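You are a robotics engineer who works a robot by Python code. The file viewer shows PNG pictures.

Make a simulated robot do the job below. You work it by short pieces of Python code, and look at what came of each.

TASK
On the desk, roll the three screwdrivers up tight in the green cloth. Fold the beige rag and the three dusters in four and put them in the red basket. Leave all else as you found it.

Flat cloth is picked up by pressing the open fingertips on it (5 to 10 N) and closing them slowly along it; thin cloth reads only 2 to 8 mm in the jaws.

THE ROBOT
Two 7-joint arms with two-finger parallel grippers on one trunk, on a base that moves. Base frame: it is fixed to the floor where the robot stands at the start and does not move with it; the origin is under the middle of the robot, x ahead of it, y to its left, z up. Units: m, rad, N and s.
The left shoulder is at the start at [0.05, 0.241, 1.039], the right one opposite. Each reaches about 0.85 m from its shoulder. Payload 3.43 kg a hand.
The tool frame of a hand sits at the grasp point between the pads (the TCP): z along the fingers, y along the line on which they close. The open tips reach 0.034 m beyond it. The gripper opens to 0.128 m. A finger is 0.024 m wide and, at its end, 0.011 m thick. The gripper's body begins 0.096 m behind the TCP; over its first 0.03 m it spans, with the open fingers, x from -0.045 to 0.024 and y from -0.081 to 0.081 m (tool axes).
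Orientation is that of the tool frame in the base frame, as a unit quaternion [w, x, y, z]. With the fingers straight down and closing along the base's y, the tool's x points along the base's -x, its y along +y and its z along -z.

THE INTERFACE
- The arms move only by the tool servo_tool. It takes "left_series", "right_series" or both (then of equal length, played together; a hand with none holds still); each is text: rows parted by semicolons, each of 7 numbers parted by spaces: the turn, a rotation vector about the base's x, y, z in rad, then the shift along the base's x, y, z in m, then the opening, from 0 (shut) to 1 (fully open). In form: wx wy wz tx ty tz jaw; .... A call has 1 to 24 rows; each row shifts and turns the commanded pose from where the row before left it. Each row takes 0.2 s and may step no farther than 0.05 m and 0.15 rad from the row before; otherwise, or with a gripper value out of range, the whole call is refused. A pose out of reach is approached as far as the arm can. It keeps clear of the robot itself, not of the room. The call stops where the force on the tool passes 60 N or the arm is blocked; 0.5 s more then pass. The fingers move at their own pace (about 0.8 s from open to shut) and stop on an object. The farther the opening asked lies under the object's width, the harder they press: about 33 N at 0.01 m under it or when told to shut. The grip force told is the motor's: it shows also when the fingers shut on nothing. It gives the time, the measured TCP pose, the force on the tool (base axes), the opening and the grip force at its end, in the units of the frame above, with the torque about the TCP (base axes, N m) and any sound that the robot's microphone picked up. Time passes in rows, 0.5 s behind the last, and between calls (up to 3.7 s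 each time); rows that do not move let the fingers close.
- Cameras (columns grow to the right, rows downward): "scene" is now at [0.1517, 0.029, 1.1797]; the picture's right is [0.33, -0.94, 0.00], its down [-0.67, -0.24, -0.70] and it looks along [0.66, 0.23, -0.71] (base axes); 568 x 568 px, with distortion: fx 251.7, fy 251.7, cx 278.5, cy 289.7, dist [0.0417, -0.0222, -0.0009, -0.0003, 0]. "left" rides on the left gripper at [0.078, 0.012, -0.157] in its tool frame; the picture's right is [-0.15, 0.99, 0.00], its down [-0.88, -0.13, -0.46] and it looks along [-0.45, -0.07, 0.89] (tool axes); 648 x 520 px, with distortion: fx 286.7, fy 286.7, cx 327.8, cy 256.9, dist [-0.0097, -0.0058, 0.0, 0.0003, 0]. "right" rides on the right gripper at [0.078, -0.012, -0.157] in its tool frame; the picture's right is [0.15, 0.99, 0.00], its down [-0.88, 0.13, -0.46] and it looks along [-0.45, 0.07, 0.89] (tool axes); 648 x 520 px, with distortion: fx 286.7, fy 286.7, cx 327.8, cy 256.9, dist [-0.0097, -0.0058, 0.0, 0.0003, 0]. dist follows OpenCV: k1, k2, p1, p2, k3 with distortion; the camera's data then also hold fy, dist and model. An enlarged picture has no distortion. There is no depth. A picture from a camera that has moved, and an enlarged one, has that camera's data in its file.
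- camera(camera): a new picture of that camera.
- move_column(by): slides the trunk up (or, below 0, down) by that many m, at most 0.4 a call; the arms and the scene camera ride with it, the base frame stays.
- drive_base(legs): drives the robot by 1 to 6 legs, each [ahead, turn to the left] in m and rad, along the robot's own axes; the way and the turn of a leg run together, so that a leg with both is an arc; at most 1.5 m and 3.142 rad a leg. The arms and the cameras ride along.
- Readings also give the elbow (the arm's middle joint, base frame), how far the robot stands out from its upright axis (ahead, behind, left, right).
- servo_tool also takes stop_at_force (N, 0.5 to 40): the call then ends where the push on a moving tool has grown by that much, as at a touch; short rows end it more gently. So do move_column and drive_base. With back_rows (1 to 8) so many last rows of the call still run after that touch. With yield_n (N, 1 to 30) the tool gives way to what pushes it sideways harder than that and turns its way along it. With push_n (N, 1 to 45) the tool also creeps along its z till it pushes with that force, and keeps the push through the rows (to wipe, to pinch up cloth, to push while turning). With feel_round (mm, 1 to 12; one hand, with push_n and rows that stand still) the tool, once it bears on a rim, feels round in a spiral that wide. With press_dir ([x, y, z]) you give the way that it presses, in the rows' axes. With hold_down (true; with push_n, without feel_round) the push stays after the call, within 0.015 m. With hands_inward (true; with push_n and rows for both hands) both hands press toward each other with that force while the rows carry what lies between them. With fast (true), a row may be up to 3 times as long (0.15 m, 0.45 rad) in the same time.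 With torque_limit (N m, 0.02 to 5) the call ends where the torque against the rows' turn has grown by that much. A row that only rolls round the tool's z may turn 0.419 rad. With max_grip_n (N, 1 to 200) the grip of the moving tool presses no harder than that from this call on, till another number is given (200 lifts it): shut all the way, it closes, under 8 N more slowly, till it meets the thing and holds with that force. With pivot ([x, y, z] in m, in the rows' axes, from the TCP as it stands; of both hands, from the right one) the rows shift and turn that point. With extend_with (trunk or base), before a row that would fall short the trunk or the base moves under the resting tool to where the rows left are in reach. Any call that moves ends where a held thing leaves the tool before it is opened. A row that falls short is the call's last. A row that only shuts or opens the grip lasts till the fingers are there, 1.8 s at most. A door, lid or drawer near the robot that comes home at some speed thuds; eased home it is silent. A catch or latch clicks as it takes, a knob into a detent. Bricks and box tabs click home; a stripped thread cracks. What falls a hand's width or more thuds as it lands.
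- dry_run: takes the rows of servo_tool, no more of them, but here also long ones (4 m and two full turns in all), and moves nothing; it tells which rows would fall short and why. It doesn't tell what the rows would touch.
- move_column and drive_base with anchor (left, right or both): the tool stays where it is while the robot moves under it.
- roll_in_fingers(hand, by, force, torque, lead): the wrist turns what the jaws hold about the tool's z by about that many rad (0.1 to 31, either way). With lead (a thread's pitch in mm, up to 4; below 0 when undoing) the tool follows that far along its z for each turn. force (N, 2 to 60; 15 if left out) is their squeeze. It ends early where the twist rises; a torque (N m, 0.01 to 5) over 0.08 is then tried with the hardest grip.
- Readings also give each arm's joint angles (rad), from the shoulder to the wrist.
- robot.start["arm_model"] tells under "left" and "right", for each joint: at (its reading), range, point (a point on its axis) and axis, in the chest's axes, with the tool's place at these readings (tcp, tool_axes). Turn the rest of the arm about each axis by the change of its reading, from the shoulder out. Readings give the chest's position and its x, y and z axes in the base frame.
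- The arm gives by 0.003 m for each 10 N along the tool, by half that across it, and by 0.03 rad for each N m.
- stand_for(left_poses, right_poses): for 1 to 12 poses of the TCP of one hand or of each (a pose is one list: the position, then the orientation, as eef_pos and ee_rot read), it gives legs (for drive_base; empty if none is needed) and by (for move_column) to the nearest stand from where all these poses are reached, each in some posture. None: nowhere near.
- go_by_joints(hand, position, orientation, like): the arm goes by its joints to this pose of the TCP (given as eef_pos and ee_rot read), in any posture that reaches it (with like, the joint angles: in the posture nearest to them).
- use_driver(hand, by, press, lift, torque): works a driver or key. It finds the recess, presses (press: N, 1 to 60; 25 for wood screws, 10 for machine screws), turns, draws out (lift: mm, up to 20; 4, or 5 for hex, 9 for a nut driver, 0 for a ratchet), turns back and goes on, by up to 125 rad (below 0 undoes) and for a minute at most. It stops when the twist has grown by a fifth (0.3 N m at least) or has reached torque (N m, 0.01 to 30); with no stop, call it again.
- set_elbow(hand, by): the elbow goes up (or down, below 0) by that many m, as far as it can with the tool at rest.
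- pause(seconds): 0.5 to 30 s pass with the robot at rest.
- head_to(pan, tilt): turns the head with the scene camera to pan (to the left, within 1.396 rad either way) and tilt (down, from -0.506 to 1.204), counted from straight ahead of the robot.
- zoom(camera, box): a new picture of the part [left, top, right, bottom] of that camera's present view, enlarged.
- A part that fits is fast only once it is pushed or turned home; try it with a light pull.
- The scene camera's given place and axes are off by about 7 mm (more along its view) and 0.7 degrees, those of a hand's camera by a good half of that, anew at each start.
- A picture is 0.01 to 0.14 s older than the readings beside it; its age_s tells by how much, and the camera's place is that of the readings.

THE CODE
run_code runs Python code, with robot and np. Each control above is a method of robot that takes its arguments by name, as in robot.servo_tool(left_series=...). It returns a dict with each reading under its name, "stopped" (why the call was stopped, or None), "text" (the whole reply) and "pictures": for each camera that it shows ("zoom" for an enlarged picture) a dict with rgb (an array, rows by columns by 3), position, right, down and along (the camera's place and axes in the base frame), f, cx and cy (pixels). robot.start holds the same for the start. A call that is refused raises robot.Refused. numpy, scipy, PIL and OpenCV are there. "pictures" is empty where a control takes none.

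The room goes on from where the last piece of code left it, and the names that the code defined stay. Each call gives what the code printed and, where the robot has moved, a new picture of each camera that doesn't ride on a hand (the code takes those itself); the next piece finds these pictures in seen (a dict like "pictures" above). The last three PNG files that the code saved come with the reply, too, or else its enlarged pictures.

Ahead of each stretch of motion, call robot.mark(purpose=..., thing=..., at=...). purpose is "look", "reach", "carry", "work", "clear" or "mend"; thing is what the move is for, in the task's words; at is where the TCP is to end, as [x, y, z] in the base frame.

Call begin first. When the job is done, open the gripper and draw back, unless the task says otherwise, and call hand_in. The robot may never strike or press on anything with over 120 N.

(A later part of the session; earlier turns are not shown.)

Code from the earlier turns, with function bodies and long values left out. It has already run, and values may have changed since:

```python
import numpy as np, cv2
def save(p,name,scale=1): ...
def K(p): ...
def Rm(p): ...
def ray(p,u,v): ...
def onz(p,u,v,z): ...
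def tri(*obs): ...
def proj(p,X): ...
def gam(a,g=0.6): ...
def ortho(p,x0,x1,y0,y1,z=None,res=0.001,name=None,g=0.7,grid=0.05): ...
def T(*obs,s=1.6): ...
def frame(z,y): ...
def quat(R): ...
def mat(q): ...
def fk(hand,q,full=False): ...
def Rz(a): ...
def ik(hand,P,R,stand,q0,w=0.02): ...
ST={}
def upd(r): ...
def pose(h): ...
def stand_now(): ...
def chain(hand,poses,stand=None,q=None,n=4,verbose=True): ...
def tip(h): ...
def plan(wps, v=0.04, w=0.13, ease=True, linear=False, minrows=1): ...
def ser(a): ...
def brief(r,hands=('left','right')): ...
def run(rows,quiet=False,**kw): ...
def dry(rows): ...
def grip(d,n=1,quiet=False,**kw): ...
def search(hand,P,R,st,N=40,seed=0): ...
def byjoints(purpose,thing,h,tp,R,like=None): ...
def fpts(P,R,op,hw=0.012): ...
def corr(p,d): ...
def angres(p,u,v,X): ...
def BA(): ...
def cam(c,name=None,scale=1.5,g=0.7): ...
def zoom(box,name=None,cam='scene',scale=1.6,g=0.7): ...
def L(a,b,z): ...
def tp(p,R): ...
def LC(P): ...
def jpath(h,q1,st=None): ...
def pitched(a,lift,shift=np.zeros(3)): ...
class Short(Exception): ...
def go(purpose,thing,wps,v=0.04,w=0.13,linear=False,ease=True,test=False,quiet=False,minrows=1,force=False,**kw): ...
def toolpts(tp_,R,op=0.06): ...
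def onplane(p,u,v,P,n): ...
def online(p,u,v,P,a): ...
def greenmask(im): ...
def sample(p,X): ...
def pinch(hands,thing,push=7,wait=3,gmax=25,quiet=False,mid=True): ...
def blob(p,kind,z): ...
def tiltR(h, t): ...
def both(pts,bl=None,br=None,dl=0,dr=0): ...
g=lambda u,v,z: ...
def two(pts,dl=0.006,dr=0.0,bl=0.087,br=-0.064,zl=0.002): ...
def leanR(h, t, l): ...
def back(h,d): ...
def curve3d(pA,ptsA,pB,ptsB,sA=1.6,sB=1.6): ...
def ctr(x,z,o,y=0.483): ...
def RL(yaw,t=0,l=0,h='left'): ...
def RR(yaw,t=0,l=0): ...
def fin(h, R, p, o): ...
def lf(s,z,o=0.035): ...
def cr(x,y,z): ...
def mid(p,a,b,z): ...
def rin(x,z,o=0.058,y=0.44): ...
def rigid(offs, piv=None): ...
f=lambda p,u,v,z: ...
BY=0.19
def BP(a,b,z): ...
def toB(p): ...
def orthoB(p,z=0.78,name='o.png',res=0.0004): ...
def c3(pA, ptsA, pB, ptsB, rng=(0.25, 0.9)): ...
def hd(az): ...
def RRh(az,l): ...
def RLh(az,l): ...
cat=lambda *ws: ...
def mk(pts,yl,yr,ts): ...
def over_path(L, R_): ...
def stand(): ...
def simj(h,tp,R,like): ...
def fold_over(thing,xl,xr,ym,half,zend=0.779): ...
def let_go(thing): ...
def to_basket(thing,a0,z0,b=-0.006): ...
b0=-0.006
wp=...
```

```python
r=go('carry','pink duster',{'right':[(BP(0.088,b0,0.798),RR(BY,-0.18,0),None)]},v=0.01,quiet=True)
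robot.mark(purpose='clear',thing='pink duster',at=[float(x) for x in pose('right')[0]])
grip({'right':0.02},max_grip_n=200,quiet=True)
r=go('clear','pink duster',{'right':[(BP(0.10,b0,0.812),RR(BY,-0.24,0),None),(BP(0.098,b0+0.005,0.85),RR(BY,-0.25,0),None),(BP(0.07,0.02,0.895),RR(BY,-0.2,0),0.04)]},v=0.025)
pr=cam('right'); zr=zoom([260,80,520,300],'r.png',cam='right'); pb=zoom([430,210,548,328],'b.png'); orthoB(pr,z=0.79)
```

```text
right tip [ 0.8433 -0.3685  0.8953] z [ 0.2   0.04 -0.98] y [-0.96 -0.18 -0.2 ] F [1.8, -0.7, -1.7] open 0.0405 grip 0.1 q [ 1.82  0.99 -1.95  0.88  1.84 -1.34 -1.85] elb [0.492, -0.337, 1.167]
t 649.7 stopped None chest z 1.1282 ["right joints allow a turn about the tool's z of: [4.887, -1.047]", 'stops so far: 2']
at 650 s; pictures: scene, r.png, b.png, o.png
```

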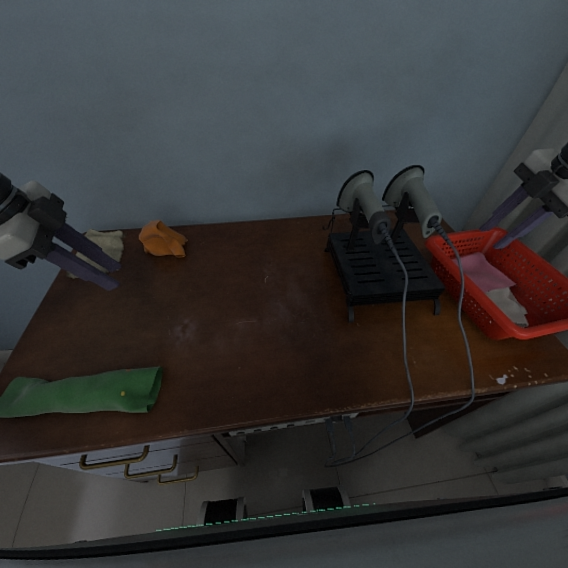

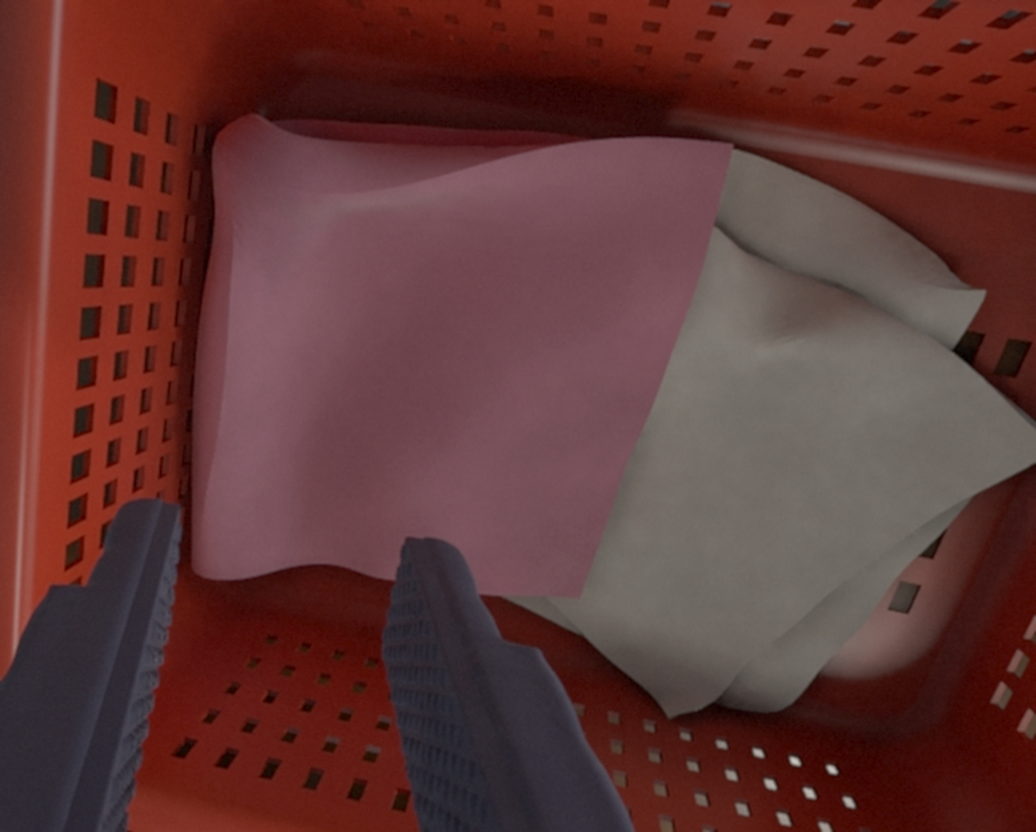

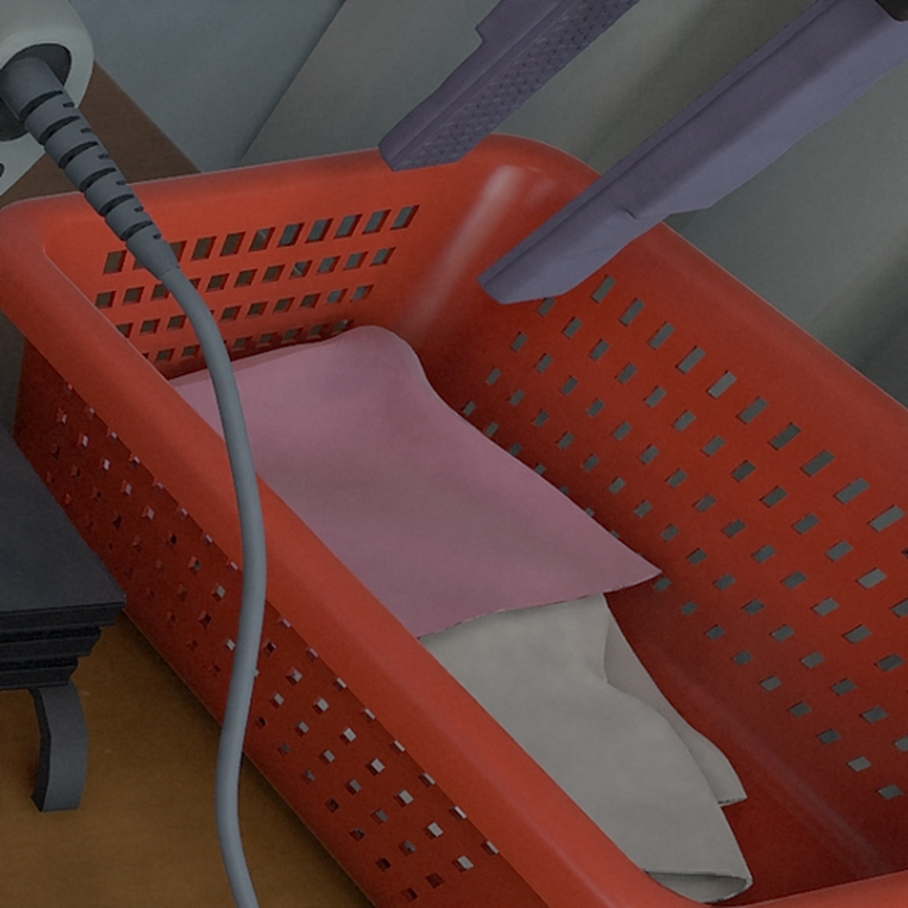

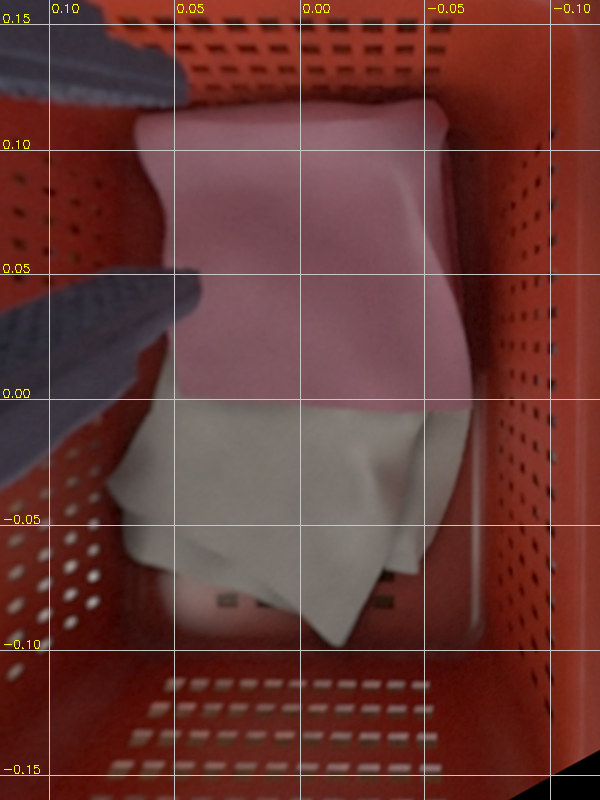

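```python
for a_,b_ in [((662,572),(732,144)),((375,326),(250,116)),((748,878),(1036,440))]:
    x,e=T((pb,*a_),(zr,*b_)); print(toB(x),e)
ps=zoom([130,207,195,272],'s.png'); zl=zoom([445,55,625,215],'l.png',cam='left')
```

```text
[-0.003  -0.0682  0.792 ] [0.0003, 0.0003]
[ 0.1135 -0.0565  0.7967] [0.0038, 0.0038]
[-0.1009 -0.0145  0.7774] [0.0011, 0.0011]
at 650 s; pictures: s.png, l.png
```

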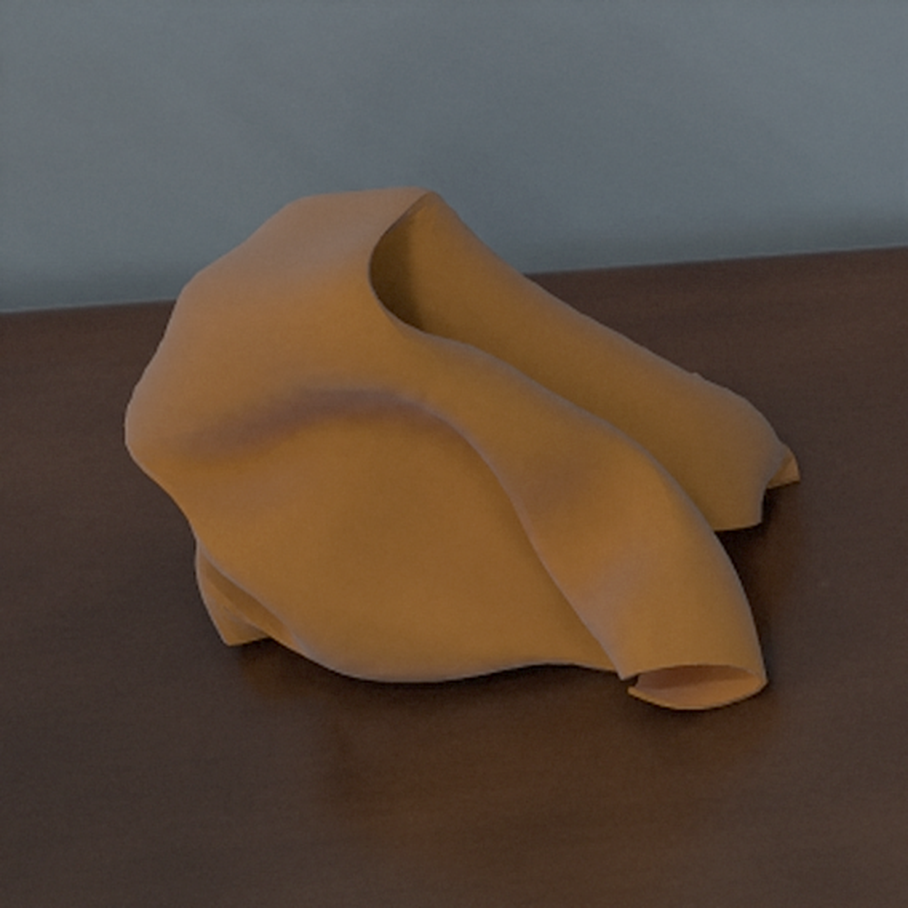

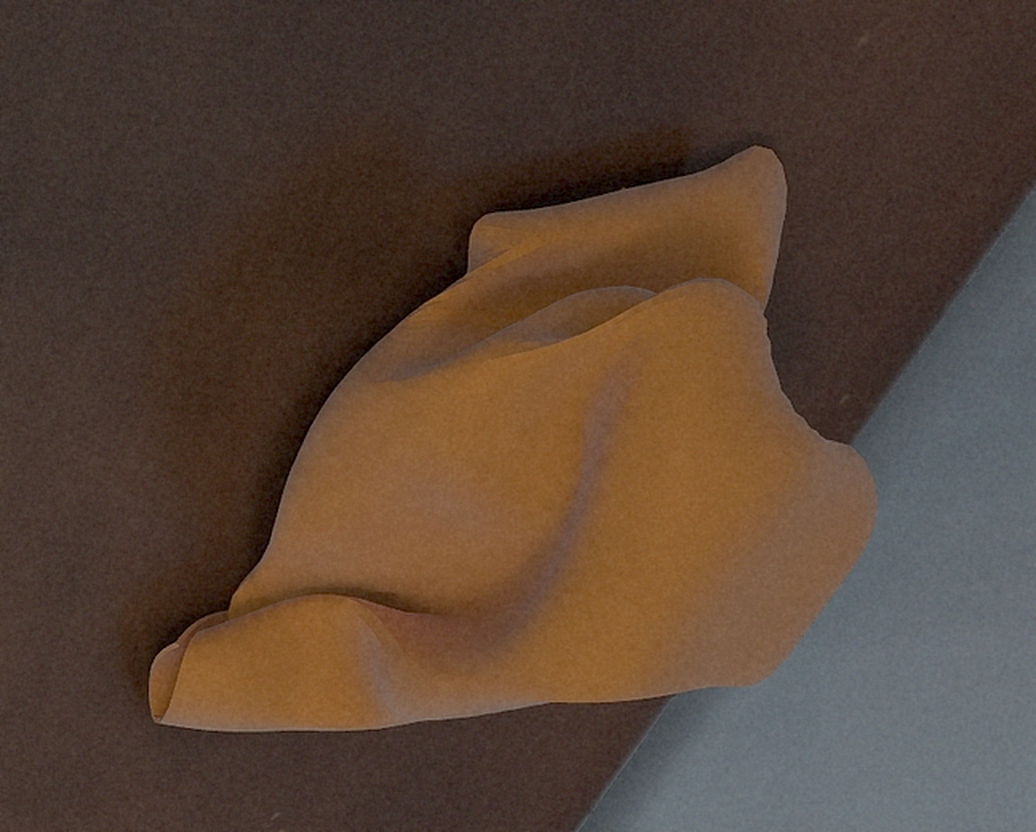

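```python
print(T((ps,766,684),(zl,160,722)),T((ps,621,678),(zl,225,622)),T((ps,628,692),(zl,190,632)),T((ps,520,500),(zl,340,596)),T((ps,650,455),(zl,380,726)))
```

```text
(array([0.9515, 0.395 , 0.765 ]), [0.0017, 0.0017]) (array([0.9527, 0.4248, 0.767 ]), [0.0022, 0.0022]) (array([0.9457, 0.4217, 0.7677]), [0.0009, 0.0009]) (array([0.9661, 0.4414, 0.7931]), [0.0062, 0.0062]) (array([0.9817, 0.4158, 0.7997]), [0.0001, 0.0001])
at 650 s; pictures: none, as the robot has not moved
```

```python
Rg=RLh(0.3,0.55); G=np.array([0.959,0.409,0.7725])
wp={'left':[([0.78,0.44,0.895],RL(0.6,-0.05,0.38),0.04),([0.83,0.42,0.885],RL(1.1,0,0.45),0.045),([0.88,0.405,0.865],RL(1.6,0,0.52),0.045),(G-0.07*Rg[:,2],Rg,0.045)],
    'right':[([0.70,-0.37,1.02],RR(0.1,-0.05,0.05),0.04),([0.60,-0.18,1.04],RR(0,0,0.2),0.035),([0.61,0.0,1.03],RR(-0.15,0,0.5),0.03),([0.66,0.12,1.0],RR(-0.3,0,0.9),0.03)]}
if go('reach','orange duster',wp,test=True): r=go('reach','orange duster',wp)
zl=zoom([200,90,460,320],'l.png',cam='left')
```

```text
20 rows every row is in reach
left tip [0.9241 0.3982 0.8325] z [ 0.51  0.16 -0.85] y [-0.29  0.96  0.  ] F [0.7, -0.4, -0.4] open 0.0449 grip 0.1 q [ 1.7   0.43 -2.05  1.21  1.3  -0.96  1.2 ] elb [0.5491, 0.5109, 1.158]
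right tip [0.6599 0.12   0.9997] z [ 0.22  0.75 -0.62] y [-0.96  0.29  0.01] F [0.8, -1.6, -1.3] open 0.0296 grip 0.2 q [ 2.05  1.05 -1.97  2.22  1.94 -0.56 -0.2 ] elb [0.465, -0.35, 1.2]
t 654.2 stopped None chest z 1.1286 ["left joints allow a turn about the tool's z of: [4.189, -1.92]", "right joints allow a turn about the tool's z of: [3.84, -2.793]", 'stops so far: 2']
at 654 s; pictures: scene, l.png
```

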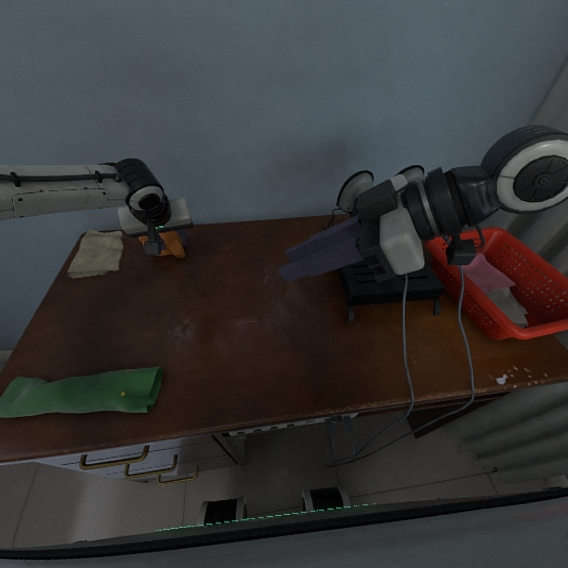

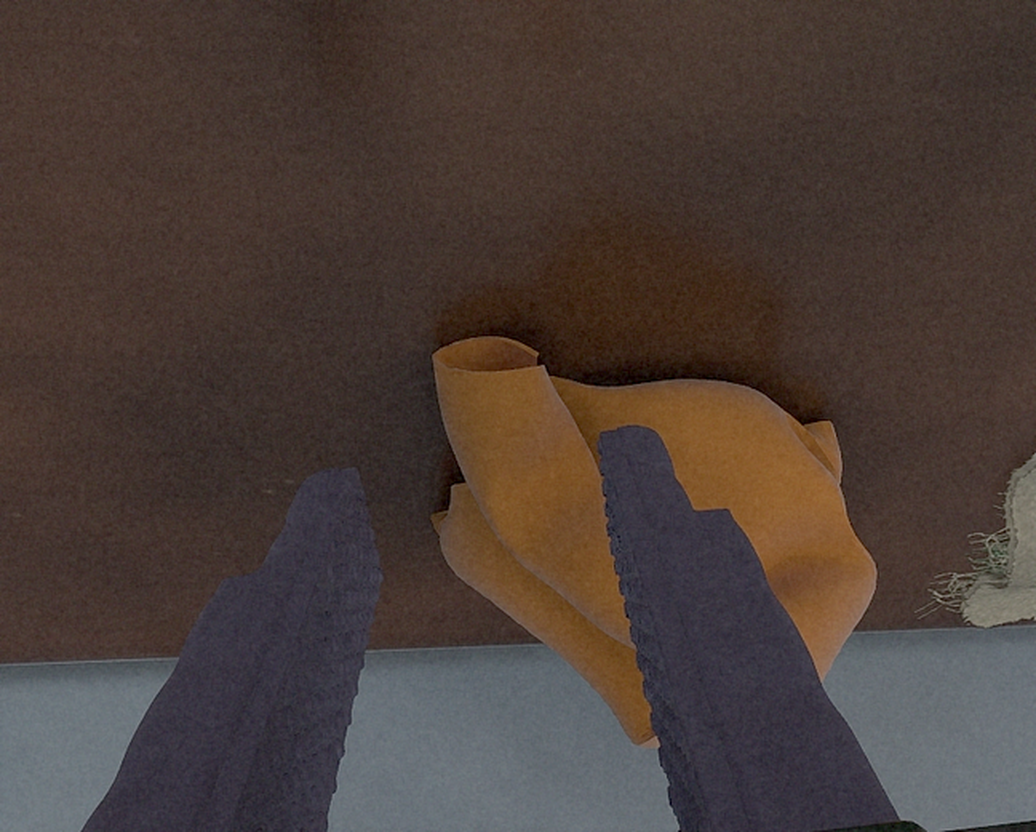

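```python
r=go('reach','orange duster',{'left':[(G+[0,0.001,0],None,0.044)]},v=0.025,quiet=True)
robot.mark(purpose='work',thing='orange duster',at=[float(x) for x in pose('left')[0]])
grip({'left':0},max_grip_n=12)
if ST['left_opening']>0.0008:
    r=go('carry','orange duster',{'left':[([0.93,0.40,0.86],RLh(0.3,0.5),None),([0.83,0.36,1.02],RL(2.0,0,0.25),None),([0.73,0.32,1.11],RL(2.1,0,0.0),None)]},v=0.04)
ps=zoom([110,130,310,350],'s.png'); zr=zoom([230,130,450,345],'r.png',cam='right'); zl=zoom([215,105,435,305],'l.png',cam='left')
```

```text
left tip [0.9589 0.4104 0.7725] z [ 0.5   0.16 -0.85] y [-0.3   0.96  0.  ] F [-0.5, 0.6, 2.6] open 0.0027 grip 14.1 q [ 1.53  0.3  -2.04  0.86  1.36 -0.84  1.03] elb [0.564, 0.474, 1.109]
t 659.5 stopped None chest z 1.1291 ["left joints allow a turn about the tool's z of: [4.014, -1.92]", 'stops so far: 2']
left tip [0.7302 0.3204 1.109 ] z [-0. -0. -1.] y [-0.51  0.86 -0.  ] F [-0.3, 1.3, -1.7] open 0.0027 grip 14.3 q [ 2.16  0.4  -1.73  1.18  2.05 -1.85  1.27] elb [0.507, 0.5, 1.288]
t 662.6 stopped None chest z 1.1283 ["left joints allow a turn about the tool's z of: [4.189, -1.92]", 'stops so far: 2']
at 664 s; pictures: scene, s.png, r.png, l.png
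```

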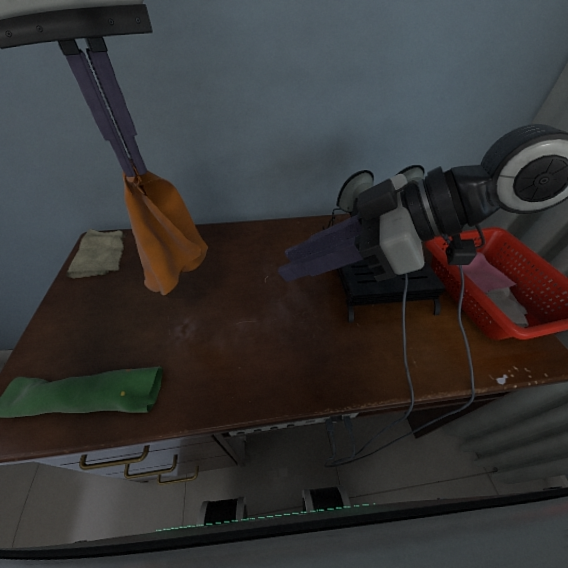

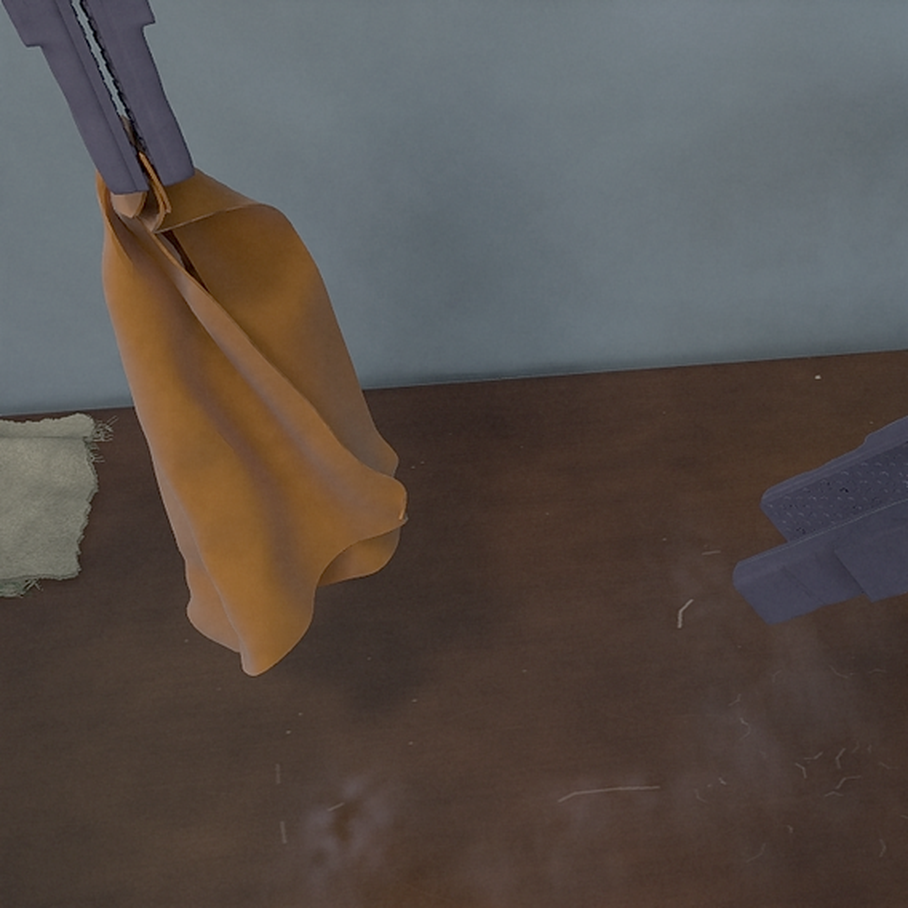

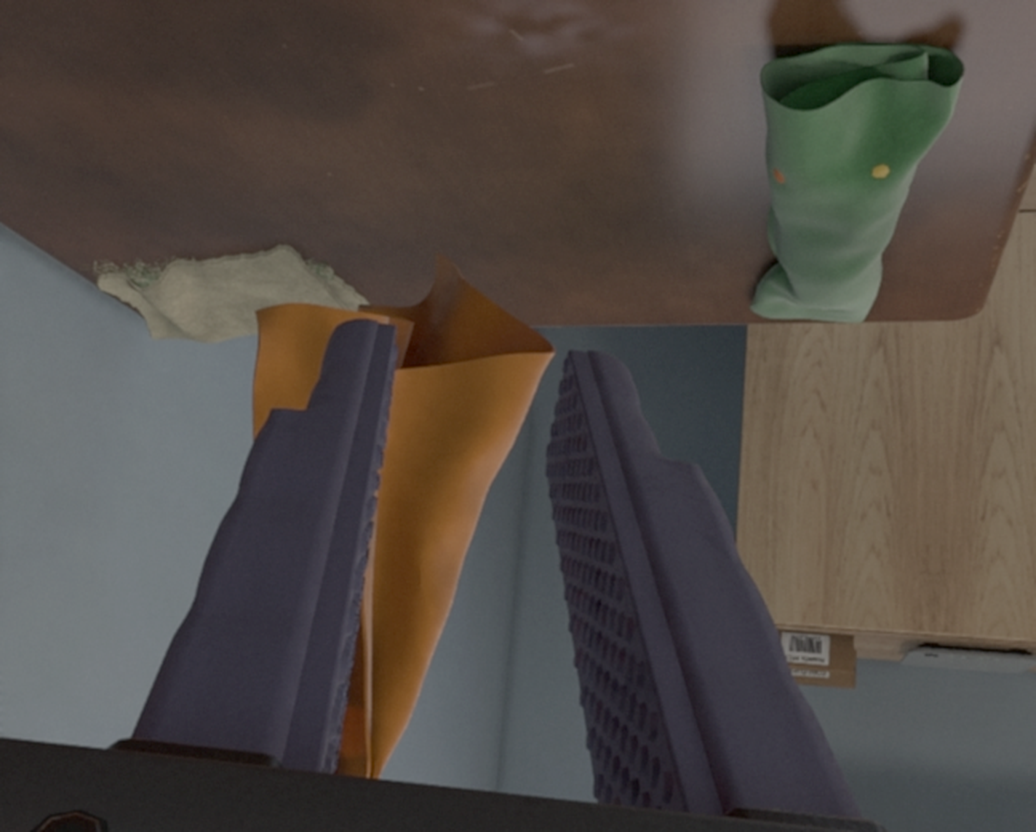

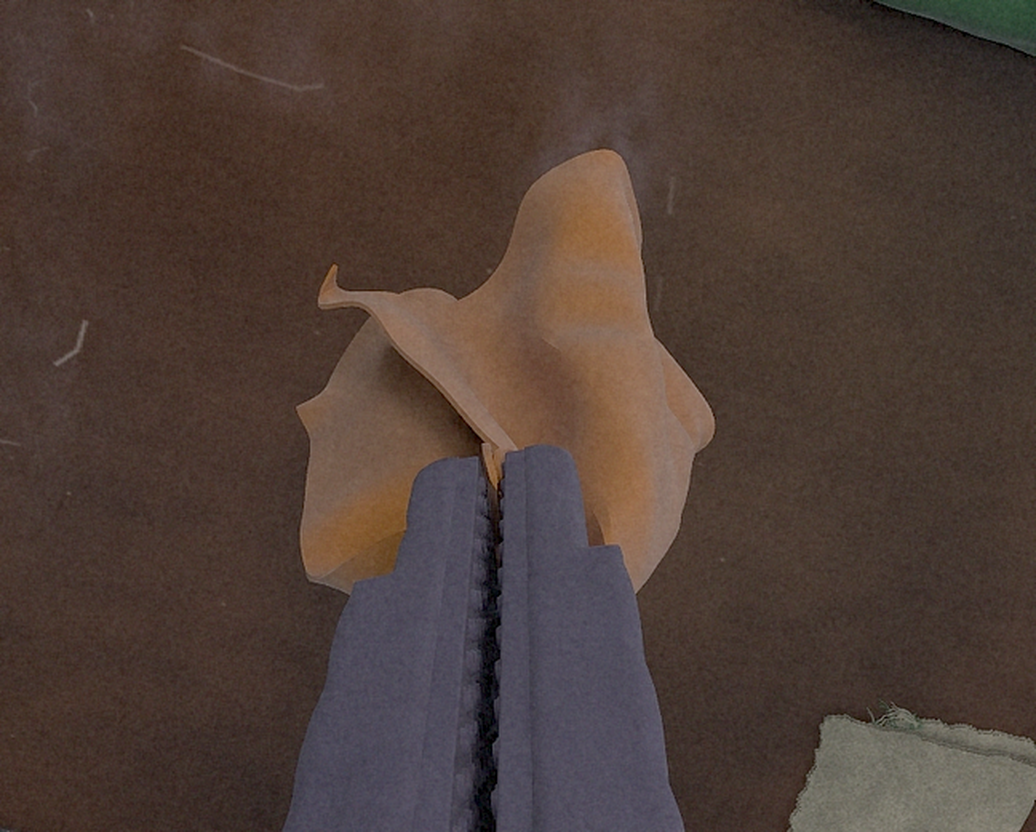

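```python
ps=zoom([160,210,230,280],'s.png'); zl=zoom([255,140,355,240],'l.png',cam='left'); ps4=zoom([115,160,185,230],'s2.png')
```

```text
at 667 s; pictures: s.png, l.png, s2.png
```

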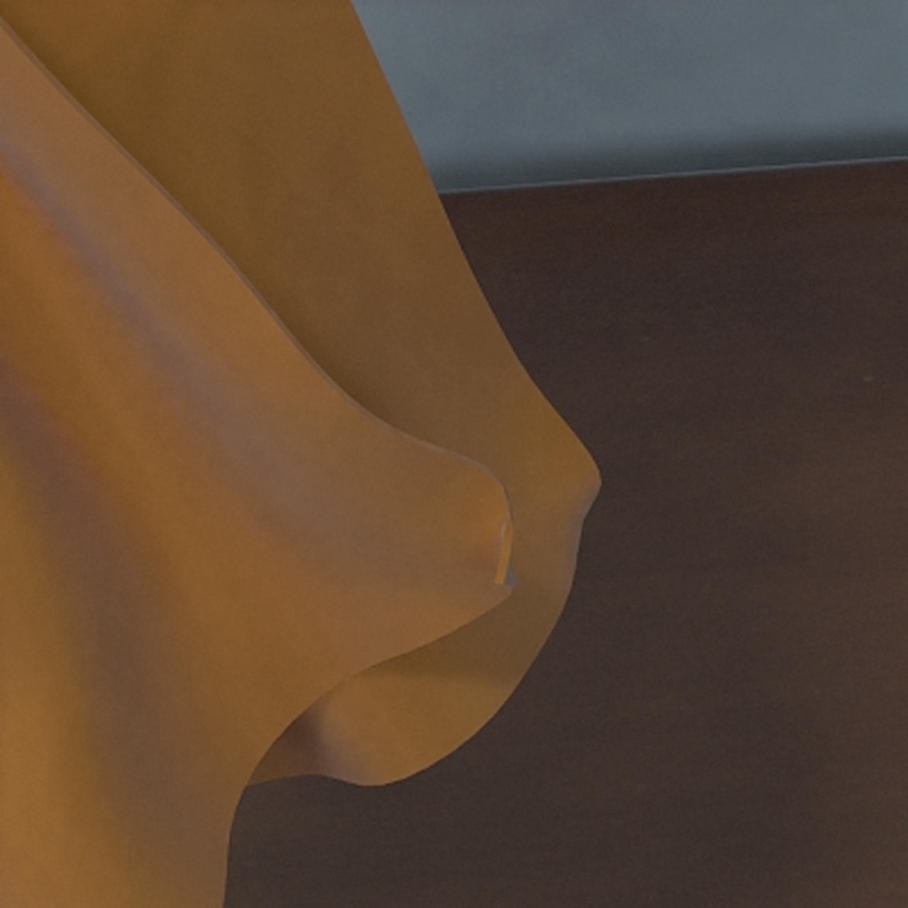

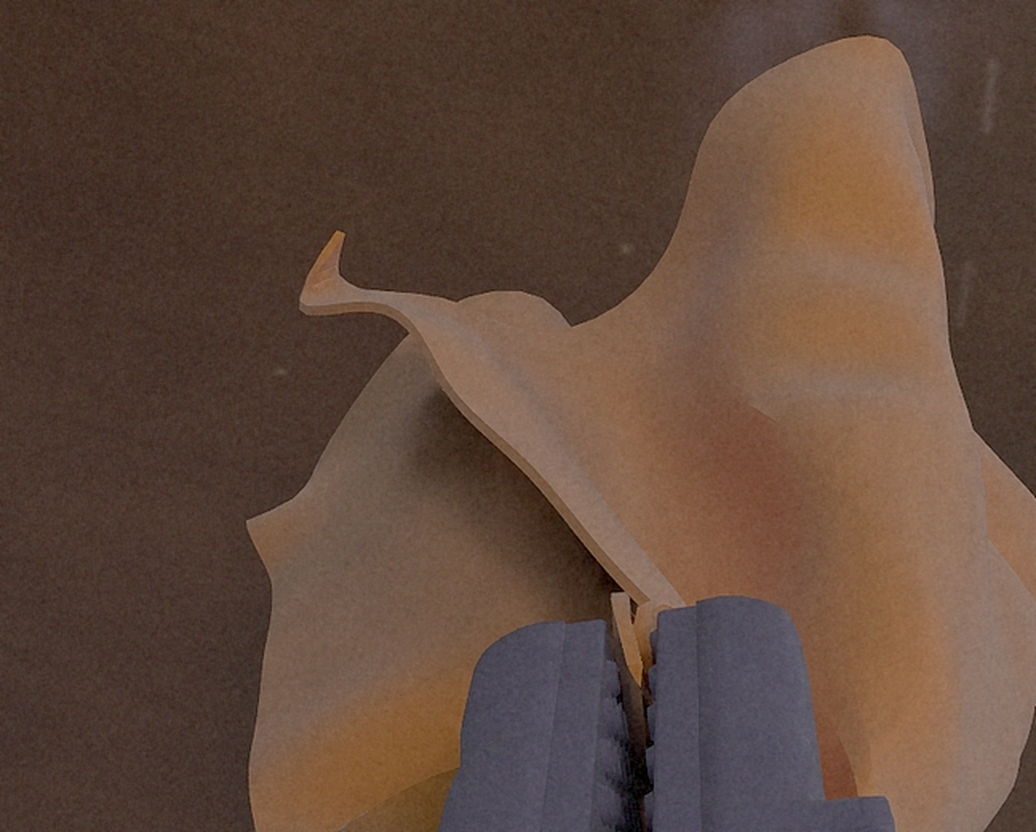

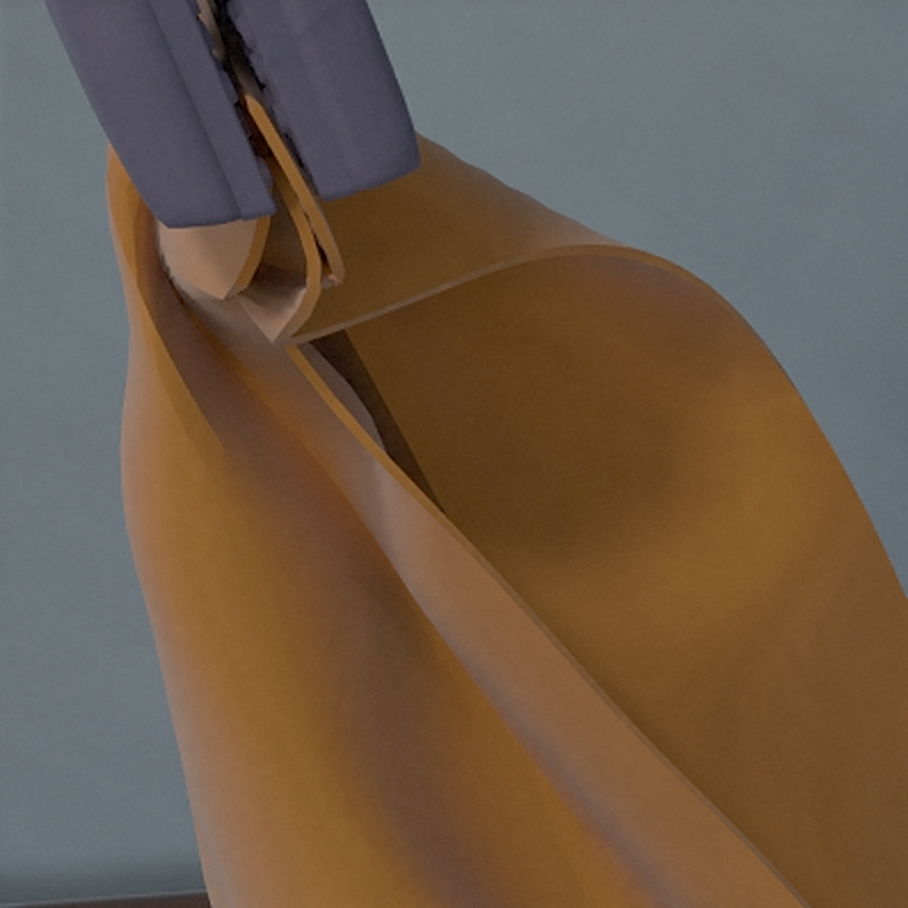

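```python
print('tip',T((ps,499,582),(zl,340,233)),'bend',T((ps,500,487),(zl,302,305)))
print('lower'); e2=c3(ps,[(513,588),(480,612),(440,638),(390,660),(340,682),(285,735)],zl,[(340,233),(340,275),(360,288),(420,295),(455,301),(500,305),(570,325),(620,305),(660,260)])
print('up'); e1=c3(ps,[(470,458),(420,442),(375,413),(320,365),(260,290),(190,212)],zl,[(302,305),(340,313),(380,312),(410,330),(440,385),(500,445),(580,540)])
print('second corner?',T((ps,600,482),(zl,247,521)))
```

```text
tip (array([0.7309, 0.273 , 0.9619]), [0.0003, 0.0003]) bend (array([0.7396, 0.2719, 0.9715]), [0.0004, 0.0004])
lower
   [0.7358 0.2734 0.9562] 0.2
   [0.7391 0.2804 0.9489] 0.3
   [0.7384 0.2869 0.9447] 0.1
   [0.7369 0.2945 0.9419] 0.1
   [0.7364 0.3025 0.9383] 0.4
   [0.7332 0.3118 0.931 ] 0.4
up
   [0.7376 0.2745 0.9781] 0.5
   [0.7351 0.2795 0.9831] 0.1
   [0.7322 0.2831 0.9904] 0.6
   [0.7316 0.2878 0.9989] 0.3
   [0.7327 0.2926 1.01  ] 0.5
   [0.7315 0.2972 1.0228] 0.4
second corner? (array([0.783 , 0.2718, 0.9362]), [0.0009, 0.0009])
at 667 s; pictures: none, as the robot has not moved
```

```python
t0=tip('left'); Q=Rz(-0.35); G=t0+Q@(np.array([0.7365,0.291,0.9594])-t0); Rg=RRh(1.25,1.02); print(G)
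wp={'right':[(G-0.055*Rg[:,2],Rg,0.026)],'left':[(t0,RL(1.75),None)]}
r=go('reach','orange duster',wp,v=0.03,w=0.1)
ps=zoom([160,210,250,300],'s.png'); zl=zoom([255,140,355,240],'l.png',cam='left'); zr=zoom([250,130,420,300],'r.png',cam='right')
```

```text
[0.726  0.2906 0.9594]
right tip [0.7107 0.2463 0.9879] z [ 0.27  0.8  -0.53] y [-0.95  0.32 -0.  ] F [2.1, -1.7, -0.9] open 0.0265 grip 0.0 q [ 1.99  0.59 -2.05  2.    1.42 -0.22  0.42] elb [0.552, -0.242, 1.229]
left tip [0.7302 0.3198 1.11  ] z [-0. -0. -1.] y [-0.18  0.98 -0.  ] F [-1.3, 1.5, -0.7] open 0.0027 grip 13.9 q [ 2.14  0.4  -1.7   1.17  2.02 -1.86  0.93] elb [0.509, 0.5, 1.285]
t 669.0 stopped None chest z 1.1284 ["left joints allow a turn about the tool's z of: [3.84, -2.269]", "right joints allow a turn about the tool's z of: [2.793, -6.283]", 'stops so far: 2']
at 670 s; pictures: scene, s.png, l.png, r.png
```

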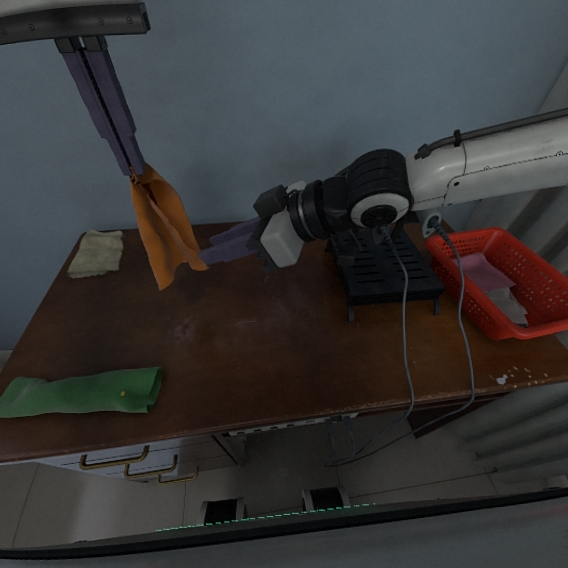

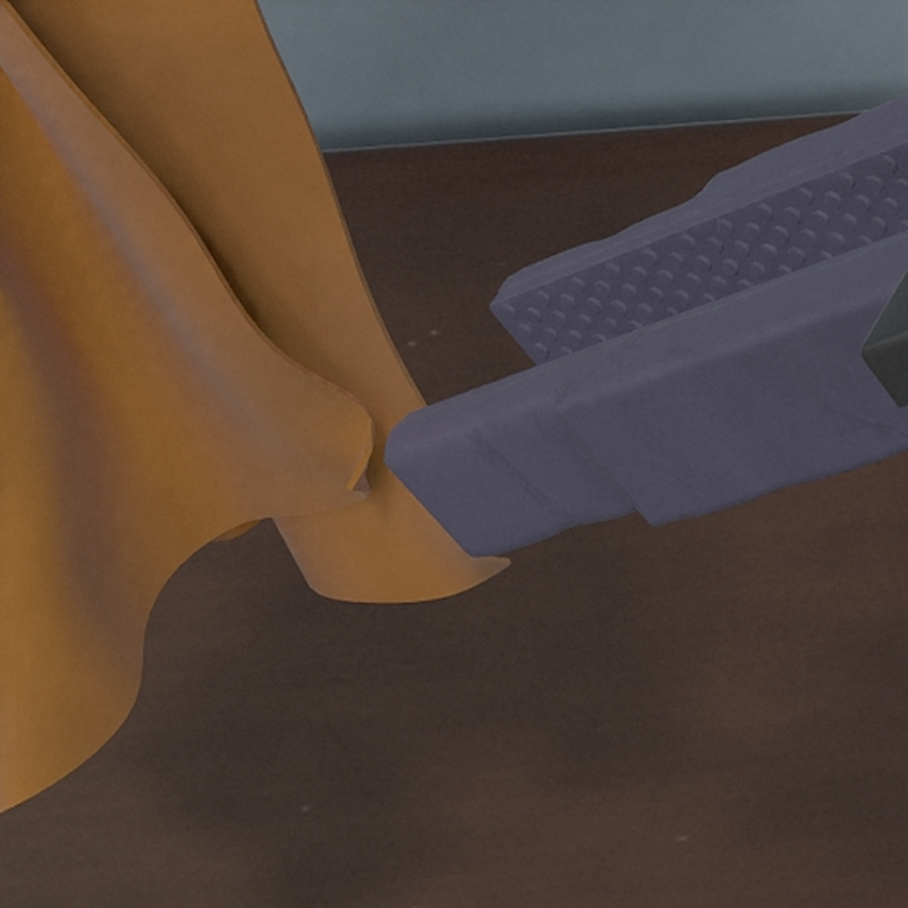

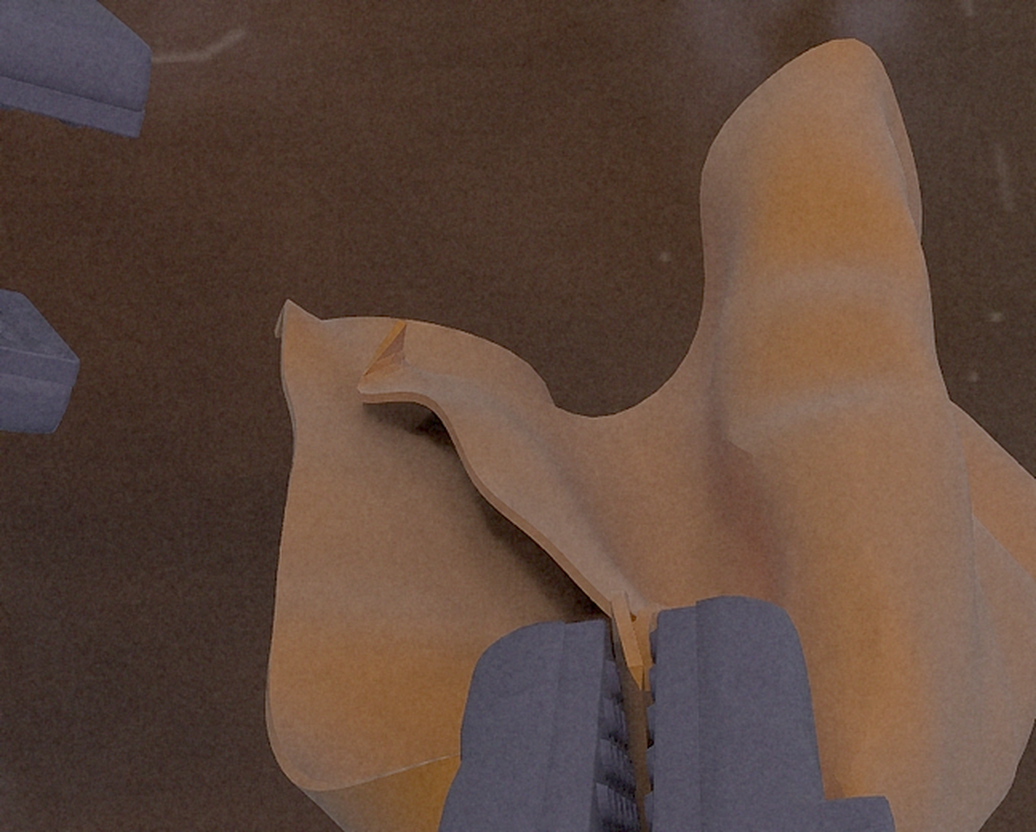

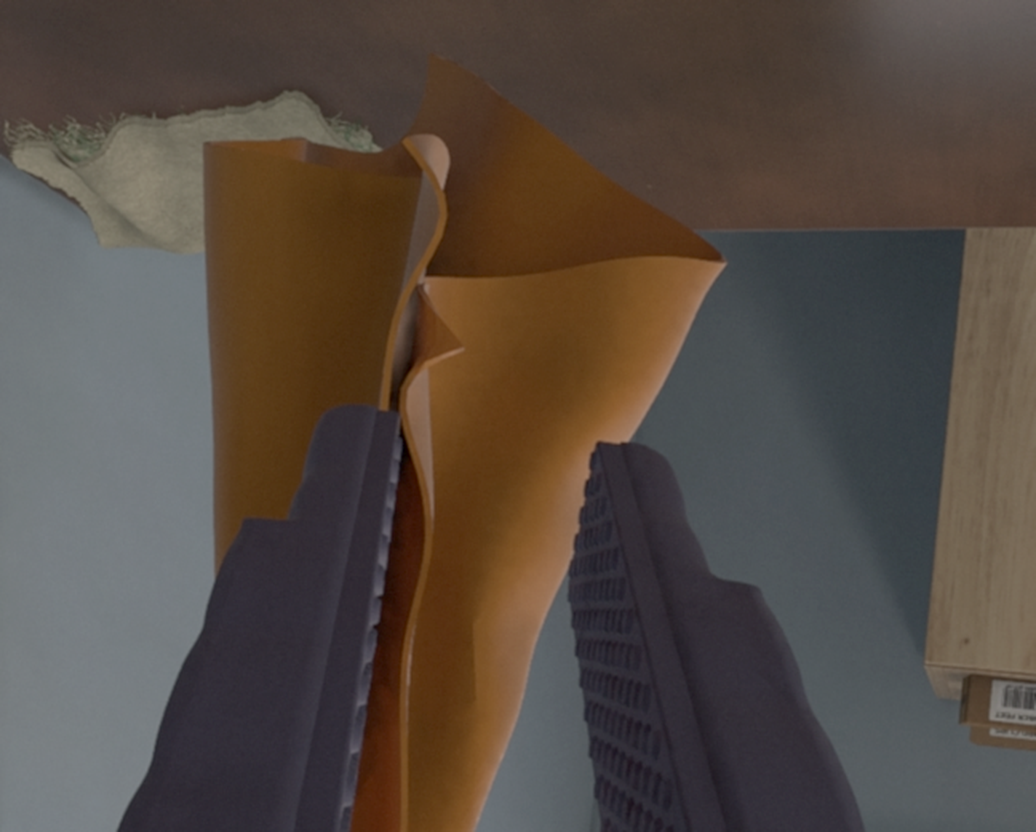

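```python
print('tip',T((ps,510,563),(zl,288,299),(zr,445,160)),T((ps,510,563),(zl,288,299)))
print('lower'); e2=c3(ps,[(490,580),(460,594),(420,601),(370,603),(320,595)],zl,[(288,299),(322,320),(370,316),(430,323),(490,342),(530,368),(553,405)])
print('up'); e1=c3(ps,[(425,403),(385,330),(355,260),(335,200)],zl,[(278,337),(284,380),(294,420),(292,480),(280,580),(268,700)])
print('first',T((ps,350,487),(zl,405,322),(zr,463,348)))
print('up2'); e1=c3(zr,[(408,145),(430,175),(443,210),(432,255),(405,295),(390,350),(383,405)],zl,[(288,299),(278,337),(284,380),(294,420),(292,480),(280,580),(268,700)],rng=(0.15,0.5))
```

```text
tip (array([0.7306, 0.26  , 0.9308]), [0.0033, 0.0019, 0.0023]) (array([0.7316, 0.26  , 0.9315]), [0.0024, 0.0024])
lower
   [0.7306 0.2618 0.9299] 0.1
   [0.7348 0.2697 0.9223] 0.1
   [0.7354 0.2778 0.92  ] 0.5
   [0.7383 0.2886 0.9169] 0.5
   [0.7492 0.3023 0.9086] 7.3
up
   [0.7404 0.2677 0.965 ] 0.4
   [0.7388 0.2703 0.9829] 0.4
   [0.7396 0.2721 0.9974] 0.7
   [0.7415 0.2731 1.0083] 0.4
first (array([0.7284, 0.2819, 0.9547]), [0.001, 0.0006, 0.0007])
up2
   [0.7353 0.2602 0.9272] 0.2
   [0.7314 0.2618 0.9315] 0.4
   [0.7287 0.2629 0.937 ] 2.0
   [0.7297 0.2633 0.9446] 1.0
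   [0.7336 0.2639 0.9513] 0.3
   [0.7355 0.2656 0.9603] 0.5
   [0.7362 0.2678 0.969 ] 0.5
at 670 s; pictures: none, as the robot has not moved
```

```python
Rg=RRh(1.17,1.1); G=np.array([0.7365,0.2795,0.9275])
wp={'right':[(G-0.04*Rg[:,2],Rg,0.03),(G,Rg,0.03)]}
r=go('reach','orange duster',wp,v=[0.025,0.013])
ps=zoom([160,210,250,300],'s.png'); zl=zoom([255,140,355,240],'l.png',cam='left'); zr=zoom([250,130,420,300],'r.png',cam='right')
```

```text
right tip [0.7371 0.2791 0.9274] z [ 0.34  0.82 -0.45] y [-0.92  0.39  0.  ] F [2.0, -0.9, -1.1] open 0.0296 grip 0.0 q [ 1.53  0.55 -1.78  1.89  0.8  -0.35  0.74] elb [0.577, -0.229, 1.112]
t 672.8 stopped None chest z 1.1284 ["right joints allow a turn about the tool's z of: [3.491, -5.934]", 'stops so far: 2']
at 673 s; pictures: scene, s.png, l.png, r.png
```

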